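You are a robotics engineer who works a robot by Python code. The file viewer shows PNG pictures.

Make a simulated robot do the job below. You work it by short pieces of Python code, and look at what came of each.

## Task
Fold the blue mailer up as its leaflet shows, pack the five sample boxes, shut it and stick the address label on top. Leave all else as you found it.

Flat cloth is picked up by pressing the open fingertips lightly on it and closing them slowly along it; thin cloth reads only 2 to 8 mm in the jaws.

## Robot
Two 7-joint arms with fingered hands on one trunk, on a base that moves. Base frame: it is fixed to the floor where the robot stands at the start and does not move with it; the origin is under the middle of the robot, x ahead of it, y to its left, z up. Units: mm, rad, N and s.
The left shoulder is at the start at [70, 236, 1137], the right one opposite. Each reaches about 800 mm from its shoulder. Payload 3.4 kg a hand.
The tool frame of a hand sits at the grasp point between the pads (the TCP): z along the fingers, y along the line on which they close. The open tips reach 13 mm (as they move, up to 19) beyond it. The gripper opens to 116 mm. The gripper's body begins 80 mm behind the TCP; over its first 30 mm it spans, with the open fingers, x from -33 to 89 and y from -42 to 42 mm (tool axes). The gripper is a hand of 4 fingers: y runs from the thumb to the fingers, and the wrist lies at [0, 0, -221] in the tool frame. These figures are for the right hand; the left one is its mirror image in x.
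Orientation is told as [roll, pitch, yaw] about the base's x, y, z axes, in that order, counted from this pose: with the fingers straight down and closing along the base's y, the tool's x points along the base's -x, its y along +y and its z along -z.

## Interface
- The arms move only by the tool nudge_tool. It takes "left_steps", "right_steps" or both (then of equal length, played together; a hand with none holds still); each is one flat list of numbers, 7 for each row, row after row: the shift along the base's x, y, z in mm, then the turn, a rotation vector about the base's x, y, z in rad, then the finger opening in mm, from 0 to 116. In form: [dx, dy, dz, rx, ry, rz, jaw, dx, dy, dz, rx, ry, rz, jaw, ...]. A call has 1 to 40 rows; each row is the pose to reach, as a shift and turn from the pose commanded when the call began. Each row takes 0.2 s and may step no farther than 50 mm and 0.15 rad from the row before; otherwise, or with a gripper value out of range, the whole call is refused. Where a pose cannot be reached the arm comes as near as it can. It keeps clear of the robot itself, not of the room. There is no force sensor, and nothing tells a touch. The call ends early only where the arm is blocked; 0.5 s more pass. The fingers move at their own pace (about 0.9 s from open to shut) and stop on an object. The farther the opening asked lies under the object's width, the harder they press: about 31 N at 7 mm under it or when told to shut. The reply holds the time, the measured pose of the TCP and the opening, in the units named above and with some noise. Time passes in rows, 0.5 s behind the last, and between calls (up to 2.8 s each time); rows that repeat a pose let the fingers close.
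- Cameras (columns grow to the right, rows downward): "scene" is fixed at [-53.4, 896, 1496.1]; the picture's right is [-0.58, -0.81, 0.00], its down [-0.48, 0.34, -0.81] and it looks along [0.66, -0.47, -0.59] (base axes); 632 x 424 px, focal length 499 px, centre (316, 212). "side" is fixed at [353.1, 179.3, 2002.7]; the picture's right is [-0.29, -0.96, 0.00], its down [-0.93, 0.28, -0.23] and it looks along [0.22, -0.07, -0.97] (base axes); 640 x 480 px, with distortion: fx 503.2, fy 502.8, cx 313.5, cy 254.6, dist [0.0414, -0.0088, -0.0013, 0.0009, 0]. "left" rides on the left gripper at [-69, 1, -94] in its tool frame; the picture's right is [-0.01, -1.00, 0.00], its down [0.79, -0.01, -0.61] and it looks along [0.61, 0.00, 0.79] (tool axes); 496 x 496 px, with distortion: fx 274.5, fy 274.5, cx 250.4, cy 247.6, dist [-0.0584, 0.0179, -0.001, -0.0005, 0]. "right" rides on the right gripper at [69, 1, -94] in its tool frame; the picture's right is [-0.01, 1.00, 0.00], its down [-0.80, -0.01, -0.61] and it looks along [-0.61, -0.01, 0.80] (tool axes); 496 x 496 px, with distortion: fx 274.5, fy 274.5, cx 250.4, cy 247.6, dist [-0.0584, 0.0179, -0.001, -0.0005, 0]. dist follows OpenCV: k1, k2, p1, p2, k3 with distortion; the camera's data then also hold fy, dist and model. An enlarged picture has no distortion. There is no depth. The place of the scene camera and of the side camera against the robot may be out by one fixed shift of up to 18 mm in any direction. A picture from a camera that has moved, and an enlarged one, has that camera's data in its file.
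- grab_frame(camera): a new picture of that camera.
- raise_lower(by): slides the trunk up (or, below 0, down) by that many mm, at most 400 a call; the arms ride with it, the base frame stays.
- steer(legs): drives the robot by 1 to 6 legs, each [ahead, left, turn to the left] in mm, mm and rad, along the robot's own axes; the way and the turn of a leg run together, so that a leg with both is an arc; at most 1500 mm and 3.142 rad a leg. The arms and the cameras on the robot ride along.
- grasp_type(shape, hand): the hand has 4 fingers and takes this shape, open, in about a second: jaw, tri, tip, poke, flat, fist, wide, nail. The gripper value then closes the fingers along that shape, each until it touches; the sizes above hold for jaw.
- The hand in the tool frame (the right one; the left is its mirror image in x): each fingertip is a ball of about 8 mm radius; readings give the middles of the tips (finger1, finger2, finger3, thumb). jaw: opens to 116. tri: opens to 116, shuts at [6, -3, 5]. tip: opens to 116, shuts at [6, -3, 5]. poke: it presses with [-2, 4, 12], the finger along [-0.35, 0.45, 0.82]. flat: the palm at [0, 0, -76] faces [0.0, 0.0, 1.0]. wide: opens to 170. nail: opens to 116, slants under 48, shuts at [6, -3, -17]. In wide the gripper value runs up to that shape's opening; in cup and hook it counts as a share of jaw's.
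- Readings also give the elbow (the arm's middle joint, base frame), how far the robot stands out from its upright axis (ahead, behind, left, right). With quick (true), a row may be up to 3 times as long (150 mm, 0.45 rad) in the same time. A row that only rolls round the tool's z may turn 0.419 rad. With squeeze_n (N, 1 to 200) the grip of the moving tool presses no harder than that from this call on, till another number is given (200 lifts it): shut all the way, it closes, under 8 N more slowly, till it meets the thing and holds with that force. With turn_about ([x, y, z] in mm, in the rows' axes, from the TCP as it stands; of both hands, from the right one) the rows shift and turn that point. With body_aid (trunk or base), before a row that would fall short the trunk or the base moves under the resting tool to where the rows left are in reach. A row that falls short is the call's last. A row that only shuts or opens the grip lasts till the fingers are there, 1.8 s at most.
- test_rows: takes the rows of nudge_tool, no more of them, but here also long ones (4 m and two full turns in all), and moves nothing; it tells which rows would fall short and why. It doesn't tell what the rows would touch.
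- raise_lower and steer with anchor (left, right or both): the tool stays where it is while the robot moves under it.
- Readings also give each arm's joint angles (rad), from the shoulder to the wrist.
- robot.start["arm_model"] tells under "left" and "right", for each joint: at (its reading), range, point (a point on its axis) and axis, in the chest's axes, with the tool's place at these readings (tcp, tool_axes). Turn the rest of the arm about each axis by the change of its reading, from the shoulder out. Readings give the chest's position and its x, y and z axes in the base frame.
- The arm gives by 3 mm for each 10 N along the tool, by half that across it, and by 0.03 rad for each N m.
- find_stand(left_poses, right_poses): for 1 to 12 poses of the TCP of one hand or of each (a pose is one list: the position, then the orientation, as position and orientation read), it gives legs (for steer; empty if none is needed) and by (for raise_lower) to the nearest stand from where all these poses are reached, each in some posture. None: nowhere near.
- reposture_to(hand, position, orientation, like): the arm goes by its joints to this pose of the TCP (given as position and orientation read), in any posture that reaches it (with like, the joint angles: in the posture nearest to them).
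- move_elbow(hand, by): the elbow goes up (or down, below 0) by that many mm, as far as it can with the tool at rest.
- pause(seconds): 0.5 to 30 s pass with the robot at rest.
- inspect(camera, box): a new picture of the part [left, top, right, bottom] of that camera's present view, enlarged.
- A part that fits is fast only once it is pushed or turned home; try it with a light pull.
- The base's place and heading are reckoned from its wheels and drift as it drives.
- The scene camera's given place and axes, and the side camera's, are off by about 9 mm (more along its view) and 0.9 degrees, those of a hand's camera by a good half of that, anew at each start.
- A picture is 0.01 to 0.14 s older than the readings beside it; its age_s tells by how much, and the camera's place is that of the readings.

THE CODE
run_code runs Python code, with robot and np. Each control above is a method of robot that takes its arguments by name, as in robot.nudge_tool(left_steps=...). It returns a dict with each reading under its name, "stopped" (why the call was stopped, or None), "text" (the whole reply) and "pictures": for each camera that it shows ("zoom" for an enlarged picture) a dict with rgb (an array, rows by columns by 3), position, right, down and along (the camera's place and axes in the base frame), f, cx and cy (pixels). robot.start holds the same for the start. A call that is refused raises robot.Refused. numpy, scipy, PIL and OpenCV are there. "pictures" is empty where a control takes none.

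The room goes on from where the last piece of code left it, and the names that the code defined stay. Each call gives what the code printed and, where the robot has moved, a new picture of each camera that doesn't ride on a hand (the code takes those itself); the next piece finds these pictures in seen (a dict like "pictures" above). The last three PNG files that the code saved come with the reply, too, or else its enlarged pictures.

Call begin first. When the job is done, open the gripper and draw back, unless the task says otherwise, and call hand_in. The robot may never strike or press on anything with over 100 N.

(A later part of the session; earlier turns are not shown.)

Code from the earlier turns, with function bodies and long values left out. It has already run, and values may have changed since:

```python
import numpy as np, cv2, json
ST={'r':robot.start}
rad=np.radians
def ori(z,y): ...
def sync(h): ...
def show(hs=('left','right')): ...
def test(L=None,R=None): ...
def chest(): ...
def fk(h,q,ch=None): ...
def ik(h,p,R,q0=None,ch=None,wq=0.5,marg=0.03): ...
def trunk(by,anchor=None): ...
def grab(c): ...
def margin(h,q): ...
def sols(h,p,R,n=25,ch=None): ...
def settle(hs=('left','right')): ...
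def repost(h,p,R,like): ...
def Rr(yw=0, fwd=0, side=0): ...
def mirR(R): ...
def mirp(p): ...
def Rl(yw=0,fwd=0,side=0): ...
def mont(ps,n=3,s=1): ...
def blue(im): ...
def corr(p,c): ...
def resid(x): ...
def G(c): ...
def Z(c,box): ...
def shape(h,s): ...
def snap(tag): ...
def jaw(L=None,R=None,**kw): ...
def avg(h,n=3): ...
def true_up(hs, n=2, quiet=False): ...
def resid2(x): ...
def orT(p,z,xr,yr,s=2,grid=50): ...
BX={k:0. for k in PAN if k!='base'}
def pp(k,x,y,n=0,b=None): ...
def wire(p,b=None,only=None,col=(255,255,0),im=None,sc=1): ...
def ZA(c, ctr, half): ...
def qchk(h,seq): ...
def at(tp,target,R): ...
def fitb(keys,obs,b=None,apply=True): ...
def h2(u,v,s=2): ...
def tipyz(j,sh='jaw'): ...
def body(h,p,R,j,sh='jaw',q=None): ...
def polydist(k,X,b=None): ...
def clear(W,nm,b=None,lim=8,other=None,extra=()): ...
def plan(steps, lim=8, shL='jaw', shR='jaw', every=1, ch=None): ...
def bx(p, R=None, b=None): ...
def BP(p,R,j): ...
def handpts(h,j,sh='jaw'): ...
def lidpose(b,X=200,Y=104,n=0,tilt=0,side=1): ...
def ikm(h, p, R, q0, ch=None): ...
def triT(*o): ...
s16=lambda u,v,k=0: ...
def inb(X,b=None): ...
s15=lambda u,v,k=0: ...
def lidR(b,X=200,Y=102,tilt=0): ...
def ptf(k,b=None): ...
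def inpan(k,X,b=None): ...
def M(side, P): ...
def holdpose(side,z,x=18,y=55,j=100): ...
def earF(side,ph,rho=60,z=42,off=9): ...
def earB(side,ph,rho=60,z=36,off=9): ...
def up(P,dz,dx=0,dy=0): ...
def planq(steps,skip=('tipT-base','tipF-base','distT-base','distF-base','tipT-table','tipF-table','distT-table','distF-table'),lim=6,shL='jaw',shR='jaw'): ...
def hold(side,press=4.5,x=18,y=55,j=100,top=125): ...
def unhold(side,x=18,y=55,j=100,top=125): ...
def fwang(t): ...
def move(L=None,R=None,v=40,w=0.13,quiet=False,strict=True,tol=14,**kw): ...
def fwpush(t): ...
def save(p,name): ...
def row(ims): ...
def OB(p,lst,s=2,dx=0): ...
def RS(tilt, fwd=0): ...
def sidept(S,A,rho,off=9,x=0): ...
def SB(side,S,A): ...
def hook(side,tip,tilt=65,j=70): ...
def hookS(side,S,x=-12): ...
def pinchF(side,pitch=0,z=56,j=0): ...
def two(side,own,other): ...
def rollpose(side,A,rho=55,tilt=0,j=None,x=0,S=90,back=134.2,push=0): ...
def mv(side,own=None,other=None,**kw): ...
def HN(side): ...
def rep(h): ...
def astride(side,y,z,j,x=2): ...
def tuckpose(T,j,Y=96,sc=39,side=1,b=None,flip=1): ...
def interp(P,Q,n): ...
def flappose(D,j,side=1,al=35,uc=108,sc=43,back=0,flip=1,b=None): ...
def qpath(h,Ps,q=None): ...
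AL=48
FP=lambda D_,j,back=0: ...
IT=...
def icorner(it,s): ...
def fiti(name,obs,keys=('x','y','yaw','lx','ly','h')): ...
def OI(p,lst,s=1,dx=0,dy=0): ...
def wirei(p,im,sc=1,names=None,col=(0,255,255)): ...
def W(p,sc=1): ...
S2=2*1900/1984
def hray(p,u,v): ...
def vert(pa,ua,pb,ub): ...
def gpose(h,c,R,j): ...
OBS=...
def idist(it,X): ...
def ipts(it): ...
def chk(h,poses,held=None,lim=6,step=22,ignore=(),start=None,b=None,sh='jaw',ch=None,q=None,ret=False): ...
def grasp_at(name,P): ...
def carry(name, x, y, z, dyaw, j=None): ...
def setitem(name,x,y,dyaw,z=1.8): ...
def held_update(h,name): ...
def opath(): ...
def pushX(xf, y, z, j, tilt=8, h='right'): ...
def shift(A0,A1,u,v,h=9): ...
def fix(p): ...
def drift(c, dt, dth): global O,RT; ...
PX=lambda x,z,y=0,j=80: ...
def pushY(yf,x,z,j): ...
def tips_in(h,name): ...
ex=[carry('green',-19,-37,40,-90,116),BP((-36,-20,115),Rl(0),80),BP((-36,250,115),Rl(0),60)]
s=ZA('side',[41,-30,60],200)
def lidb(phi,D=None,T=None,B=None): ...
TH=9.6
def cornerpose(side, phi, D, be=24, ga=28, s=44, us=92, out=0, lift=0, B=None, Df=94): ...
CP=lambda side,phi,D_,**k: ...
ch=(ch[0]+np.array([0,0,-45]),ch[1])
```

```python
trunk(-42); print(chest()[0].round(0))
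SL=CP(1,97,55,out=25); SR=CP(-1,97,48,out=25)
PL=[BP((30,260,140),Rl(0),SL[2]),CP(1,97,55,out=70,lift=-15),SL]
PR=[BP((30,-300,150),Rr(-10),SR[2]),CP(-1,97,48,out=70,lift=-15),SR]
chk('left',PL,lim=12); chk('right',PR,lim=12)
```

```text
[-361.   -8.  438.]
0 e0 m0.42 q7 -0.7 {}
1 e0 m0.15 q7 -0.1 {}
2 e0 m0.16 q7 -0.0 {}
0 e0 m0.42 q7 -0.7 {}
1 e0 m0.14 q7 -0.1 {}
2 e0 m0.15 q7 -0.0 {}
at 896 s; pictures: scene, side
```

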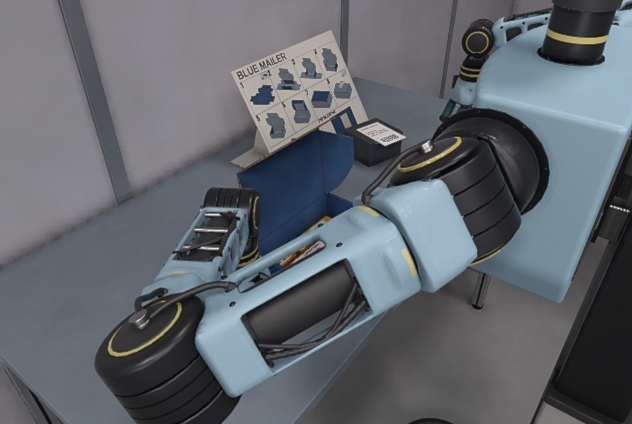

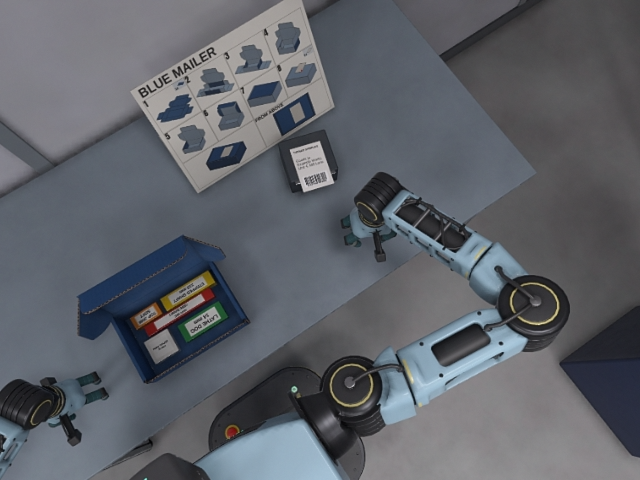

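```python
move(L=PL,R=PR,v=30,w=0.1,quiet=True,squeeze_n=1); true_up(('left','right'),1,True); show()
l=G('left'); r=G('right'); s=ZA('side',[80,-30,130],260)
save(W(s,2),'a.png'); save(row([W(l,2),W(r,2)]),'b.png')
```

```text
left p [139.1 143.2 176.9] err [-0.6  0.1 -0.5] rot [ 0.3 -0.   0.2] w 43.7 q [ 1.1   0.45 -1.02  0.69  2.04 -1.89  0.07] elb [-55. 324. 338.]
right p [ 130.2 -214.6  176.8] err [-1.2 -0.3 -0.1] rot [-0.1 -0.  -0.1] w 43.1 q [ 1.15  0.62 -1.23  0.74  2.24 -1.85  0.02] elb [ -73. -380.  350.]
at 904 s; pictures: scene, side, a.png, b.png
```

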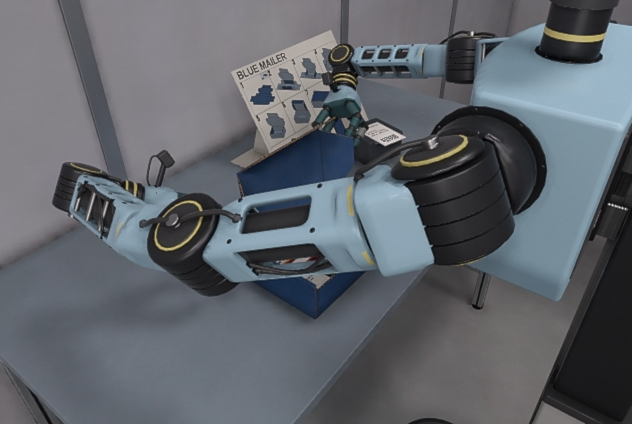

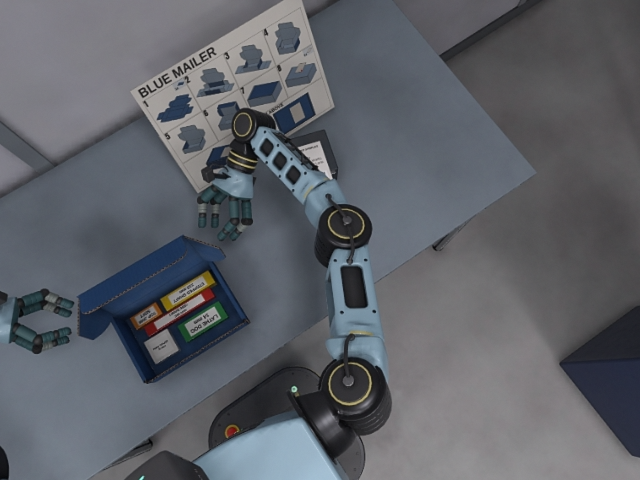

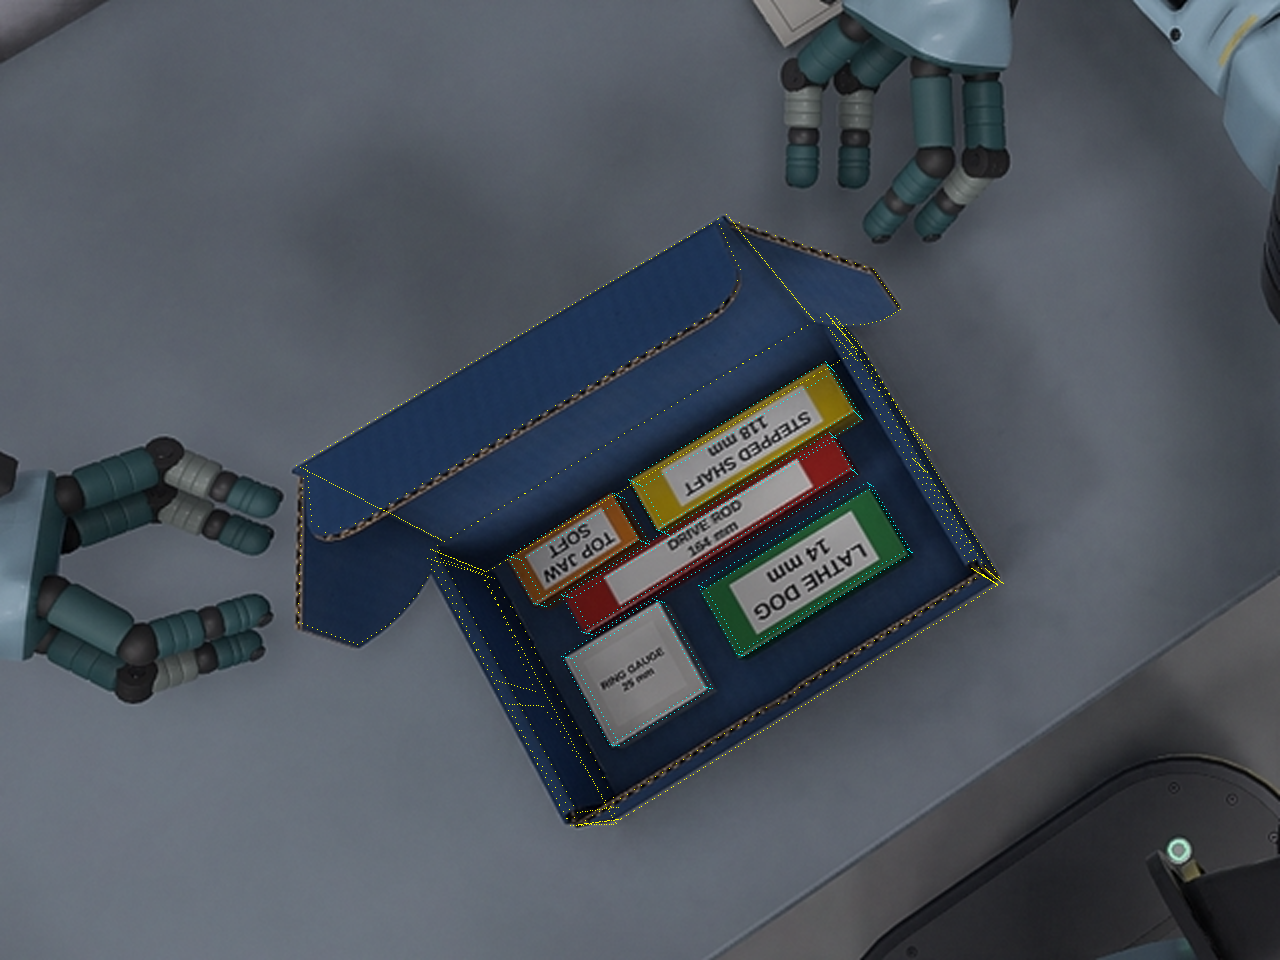

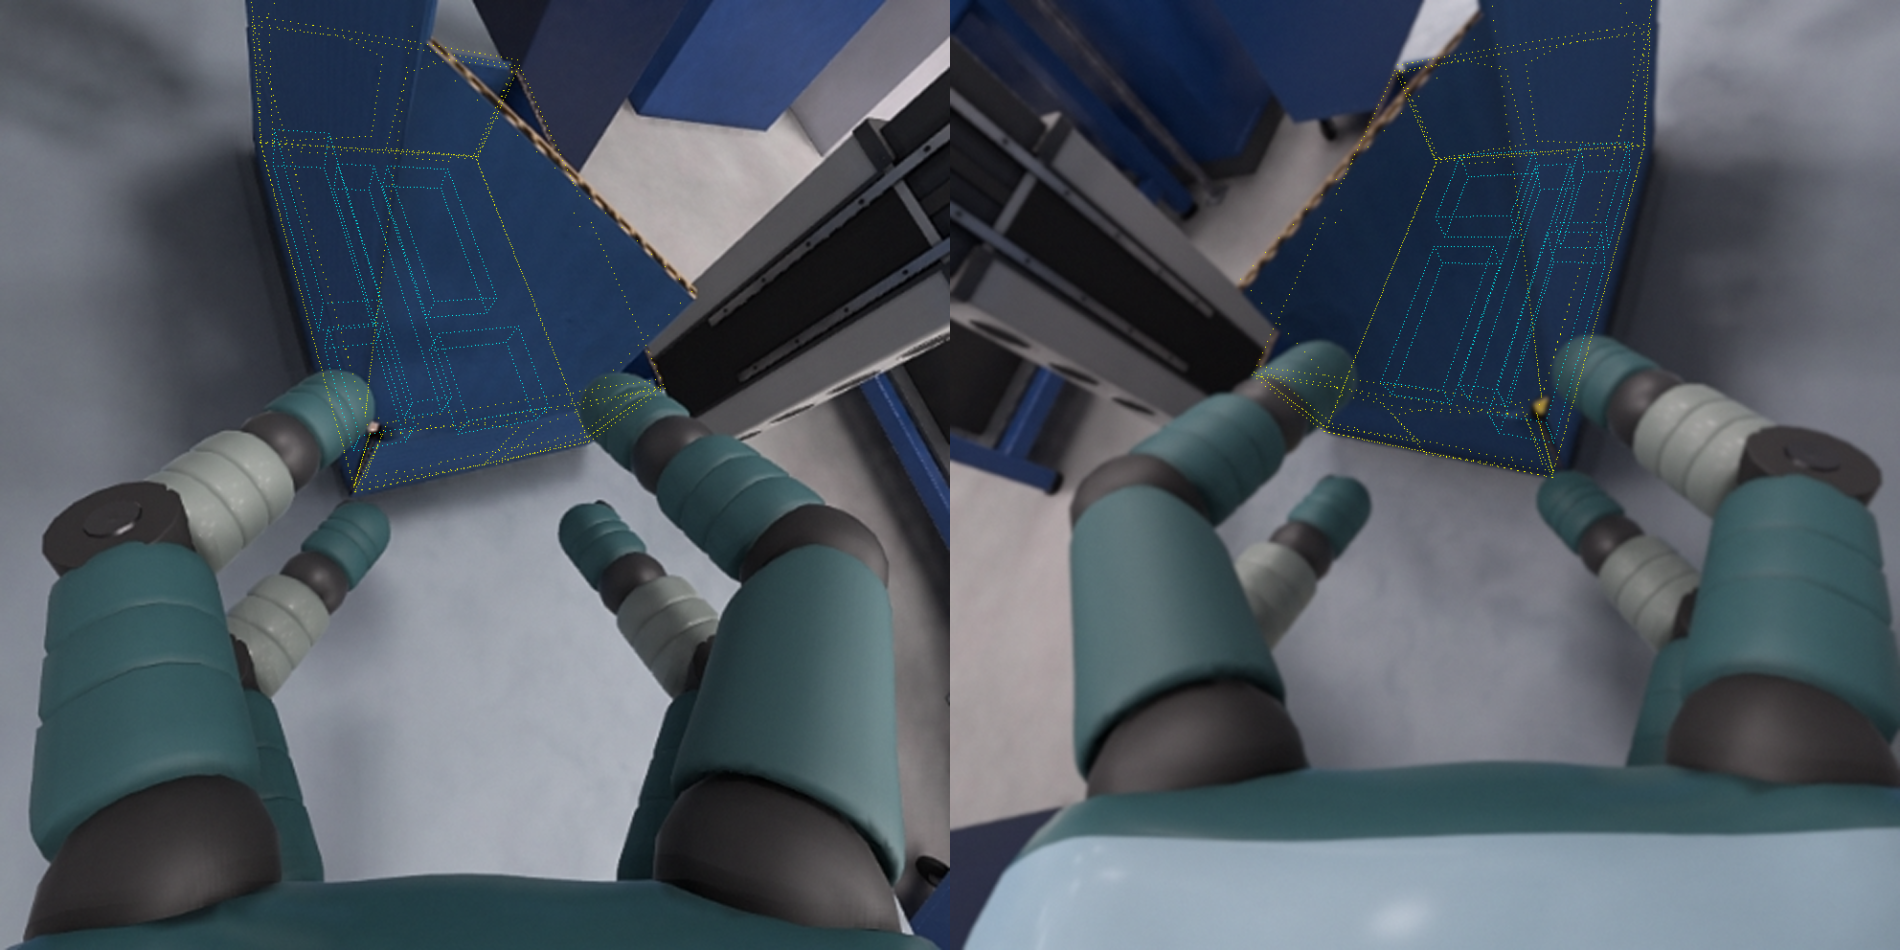

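```python
st=[(97,55,55,4),(97,55,52,0),(96,61,59,0),(95,67,66,0),(93.5,73,73,0),(92,79,79,0),(90.5,85,85,0),(89,90,90,0),(88,93,93,0)]
move(L=[CP(1,p,a,out=o) for p,a,b_,o in st],R=[CP(-1,p,b_,out=o) for p,a,b_,o in st],v=6,quiet=True,tol=8,squeeze_n=1); rep('left'); rep('right')
BX.update(lidb(88,93))
l=G('left'); r=G('right'); s=ZA('side',[60,-30,130],220)
save(wire(s,sc=2),'a.png'); save(row([wire(l,sc=2),wire(r,sc=2)]),'b.png')
```

```text
err [-2.2  0.1 -0. ] rot [ 0.2 -0.   0.2] w 44.2 tips [[88.0, 101.0, 184.0], [88.0, 124.0, 153.0]]
err [-2.  -1.3  1.5] rot [0.1 0.1 0.2] w 42.1 tips [[87.0, -102.0, 185.0], [89.0, -126.0, 154.0]]
at 908 s; pictures: scene, side, a.png, b.png
```

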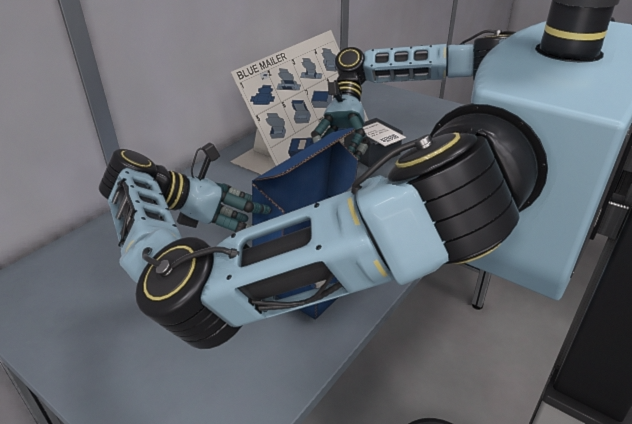

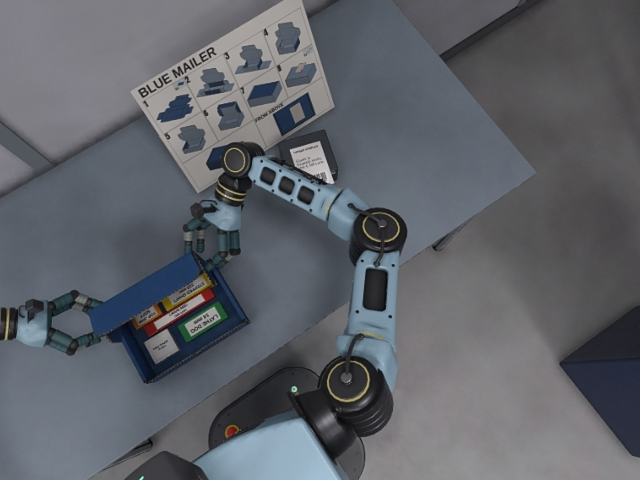

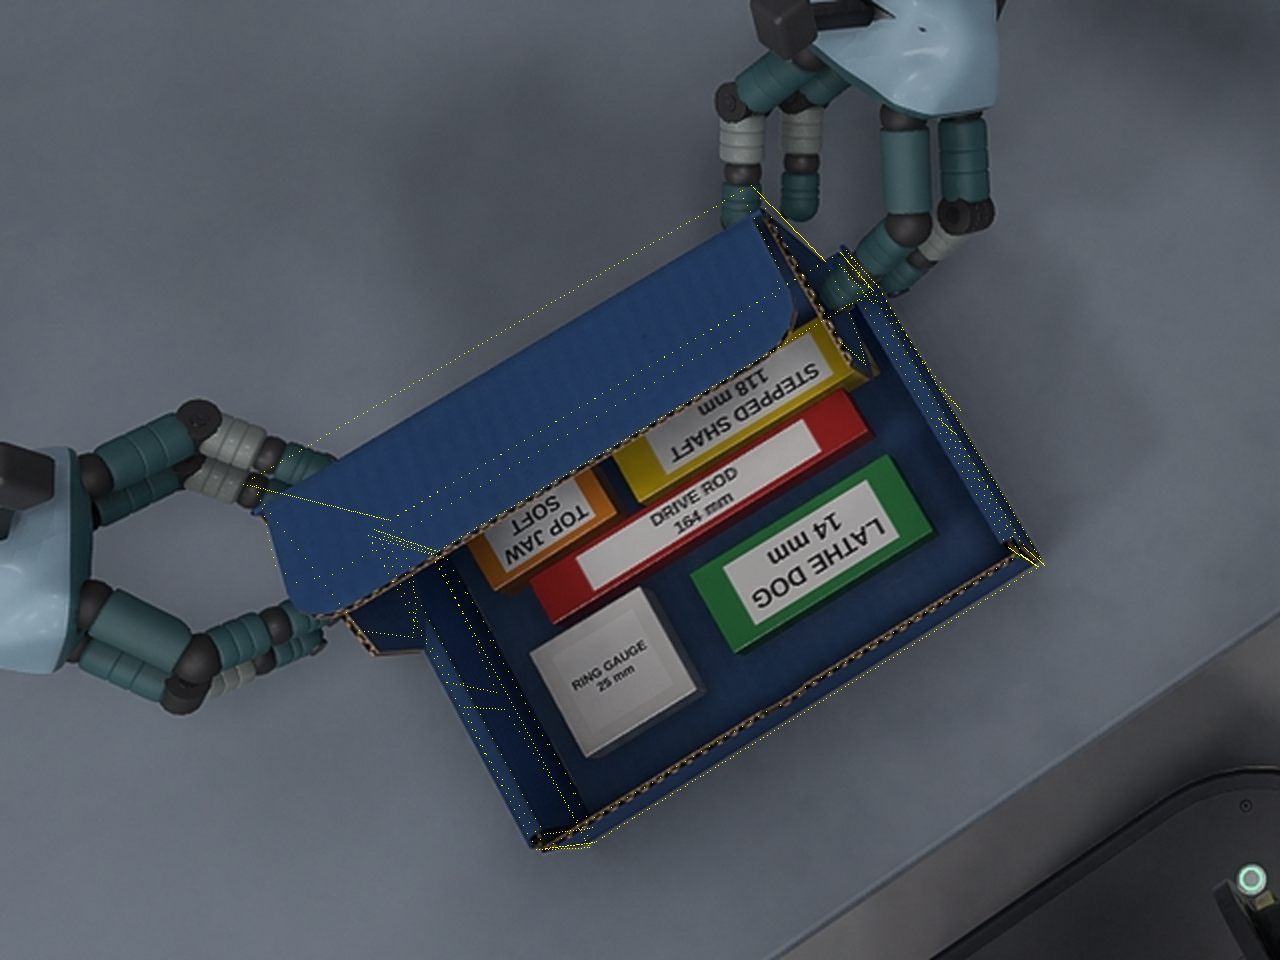

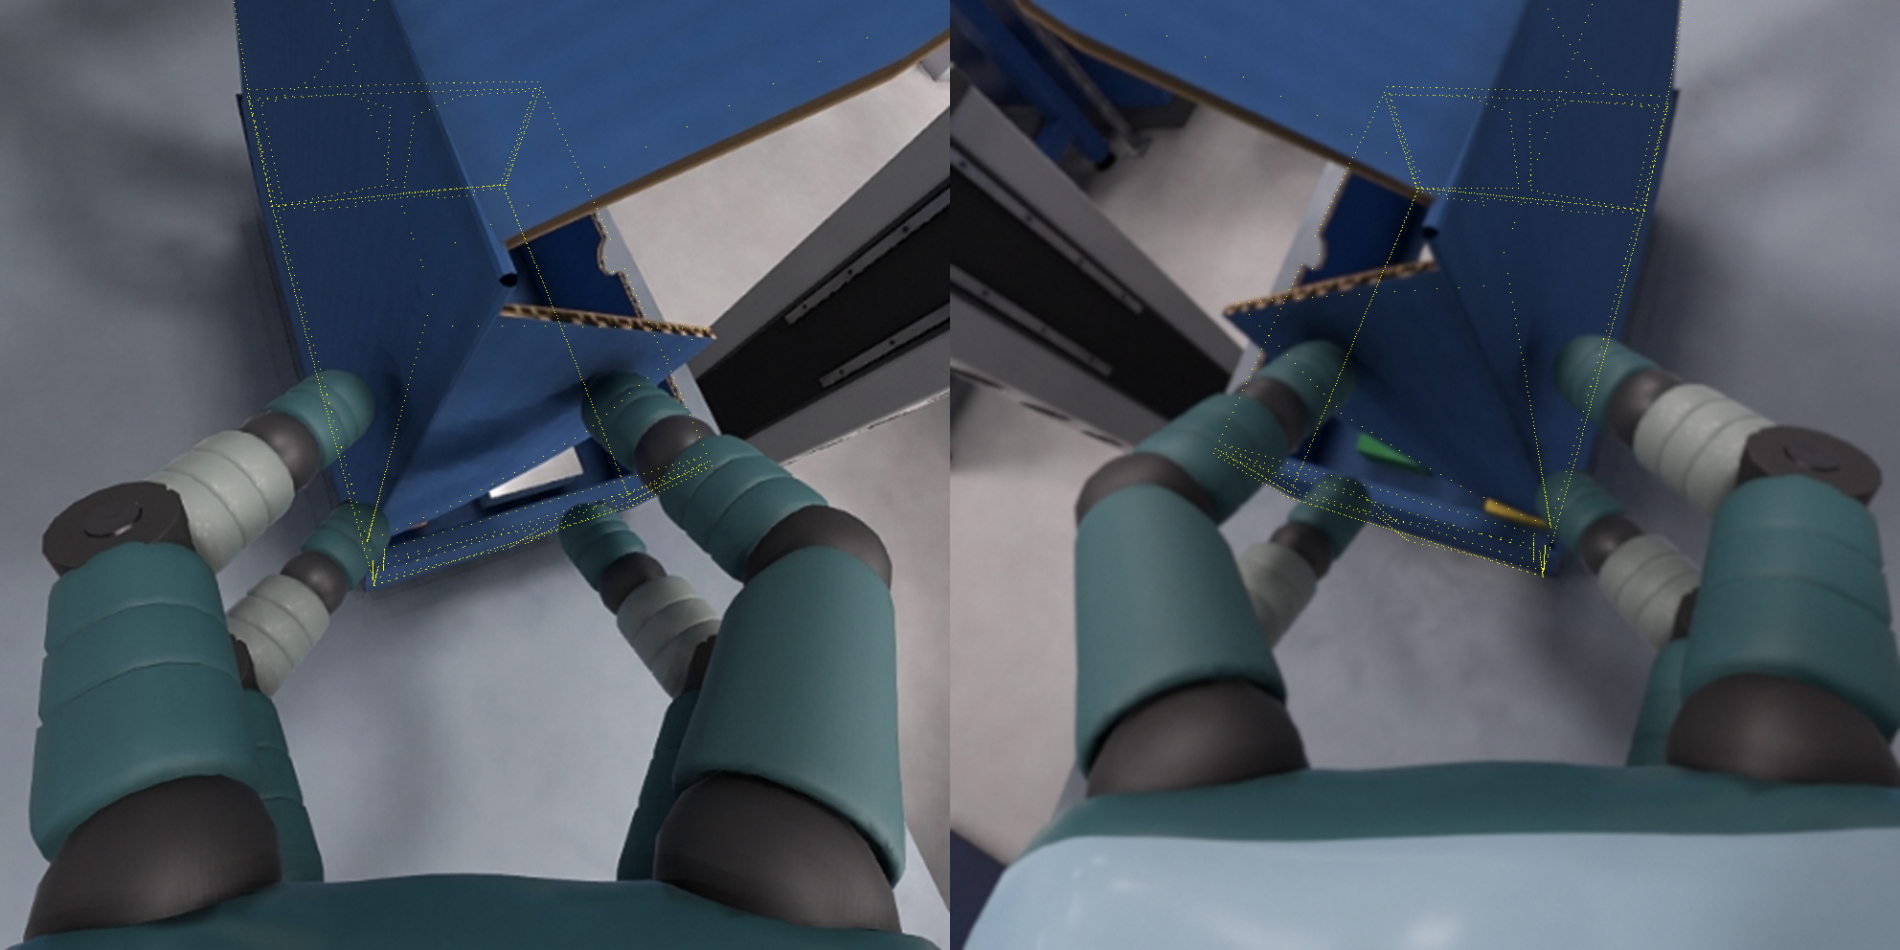

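```python
obs=OB(s,[(('Dl',287,182),(374,655)),(('Dr',287,-182),(853,372)),(('L',316.5,114),(259,510)),(('L',316.5,-114),(762,211)),(('F',-158,122),(541,846)),(('F',-158,-122),(1017,557))])+OB(l,[(('Dl',287,182),(715,335)),(('L',316.5,114),(510,283))],S2)+OB(r,[(('Dr',287,-182),(1227,310)),(('L',316.5,-114),(1430,234))],S2,950)
res=fitb(['x','y','yaw','L','Dl','Dr'],obs,apply=False); print(180-BX['B']-res['L'])
```

```text
{'x': 37.6, 'y': -29.5, 'yaw': -2.2, 'L': 8.1, 'Dl': 93.3, 'Dr': 93.7} resid mm [ 0.2 -1.9 -0.9 -2.4 -1.5 -0.1  1.3  0.4 -0.1  0.6  0.1 -1.   0.8  1.   1.4  1.  -1.  -0.9 -1.7  1.2]
83.32000000000001
at 908 s; pictures: none, as the robot has not moved
```

```python
BX0=dict(BX)
st=np.arange(85,60.9,-3)
move(L=[CP(1,p,94) for p in st],R=[CP(-1,p,94) for p in st],v=8,quiet=True,tol=8,squeeze_n=1); rep('left'); rep('right')
BX.update(lidb(60,94))
l=G('left'); r=G('right'); s=ZA('side',[40,-30,130],220)
save(wire(s,sc=2),'a.png'); save(row([wire(l,sc=2),wire(r,sc=2)]),'b.png')
```

```text
err [-2.5  1.3  1.3] rot [-0.2  0.2 -0.2] w 44.3 tips [[37.0, 100.0, 177.0], [50.0, 124.0, 149.0]]
err [-2.1 -2.4  2.5] rot [0.1 0.  0.3] w 44.2 tips [[36.0, -103.0, 177.0], [51.0, -126.0, 151.0]]
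at 910 s; pictures: scene, side, a.png, b.png
```

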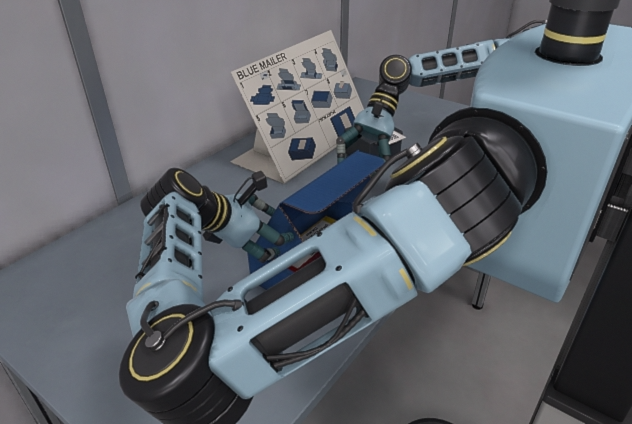

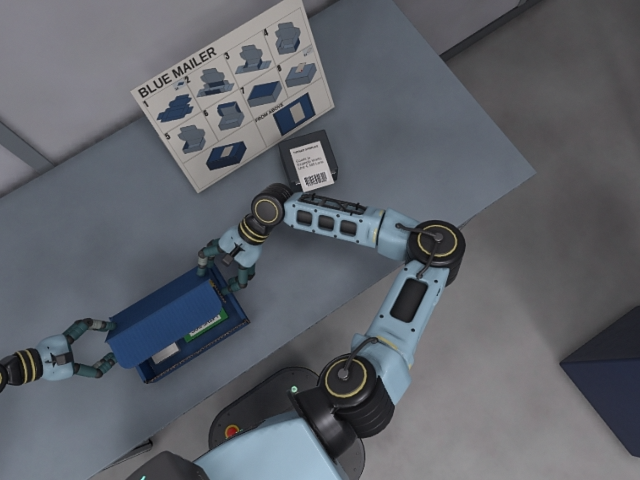

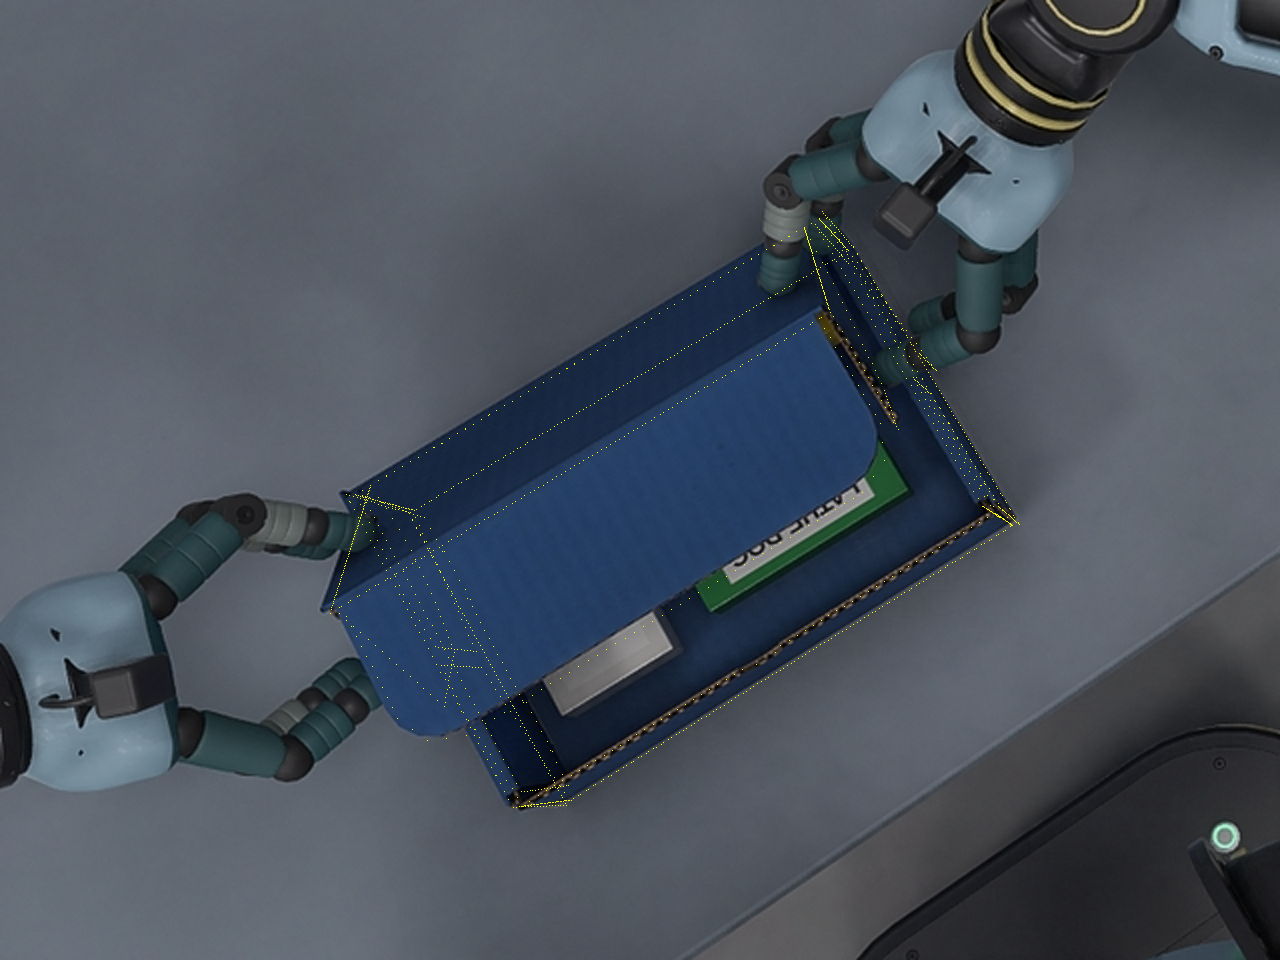

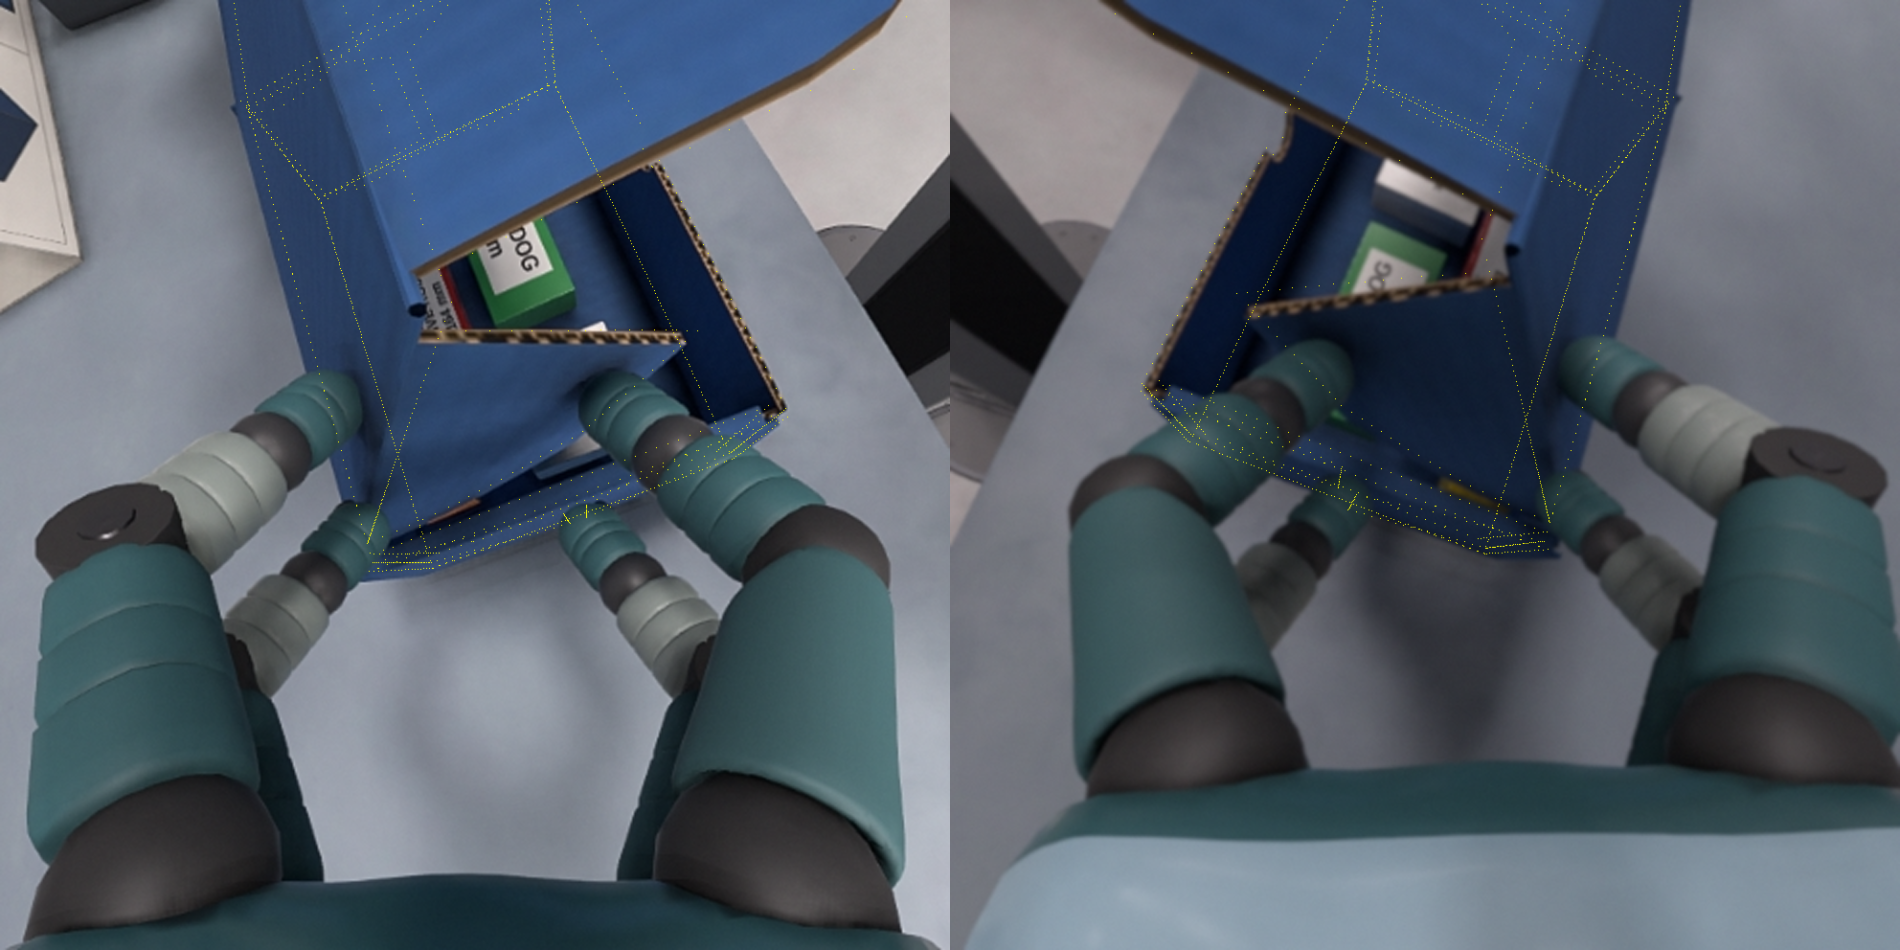

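```python
st=np.arange(58,37.9,-2.5)
move(L=[CP(1,p,94) for p in st],R=[CP(-1,p,94) for p in st],v=8,quiet=True,tol=8,squeeze_n=1); rep('left'); rep('right')
BX.update(lidb(38,93))
l=G('left'); r=G('right'); s=ZA('side',[30,-30,110],220)
save(wire(s,sc=2),'a.png'); save(row([wire(l,sc=2),wire(r,sc=2)]),'b.png'); show()
```

```text
err [-3.5 -0.   2.2] rot [-0.   0.3 -0. ] w 43.5 tips [[-1.0, 102.0, 153.0], [23.0, 123.0, 134.0]]
err [-2.1 -2.   1.6] rot [0.1 0.  0.2] w 43.3 tips [[1.0, -103.0, 153.0], [25.0, -126.0, 133.0]]
left p [ 29.4  95.2 129.5] err [-3.5 -0.   2.2] rot [-0.   0.3 -0. ] w 43.5 q [ 0.52  1.18 -0.98  2.13  1.66 -0.7  -0.11] elb [-212.  473.  336.]
right p [  22.  -157.5  128.9] err [-2.1 -2.   1.6] rot [0.1 0.  0.2] w 43.3 q [ 0.73  1.38 -1.25  2.15  1.88 -0.56 -0.27] elb [-237. -506.  383.]
at 913 s; pictures: scene, side, a.png, b.png
```

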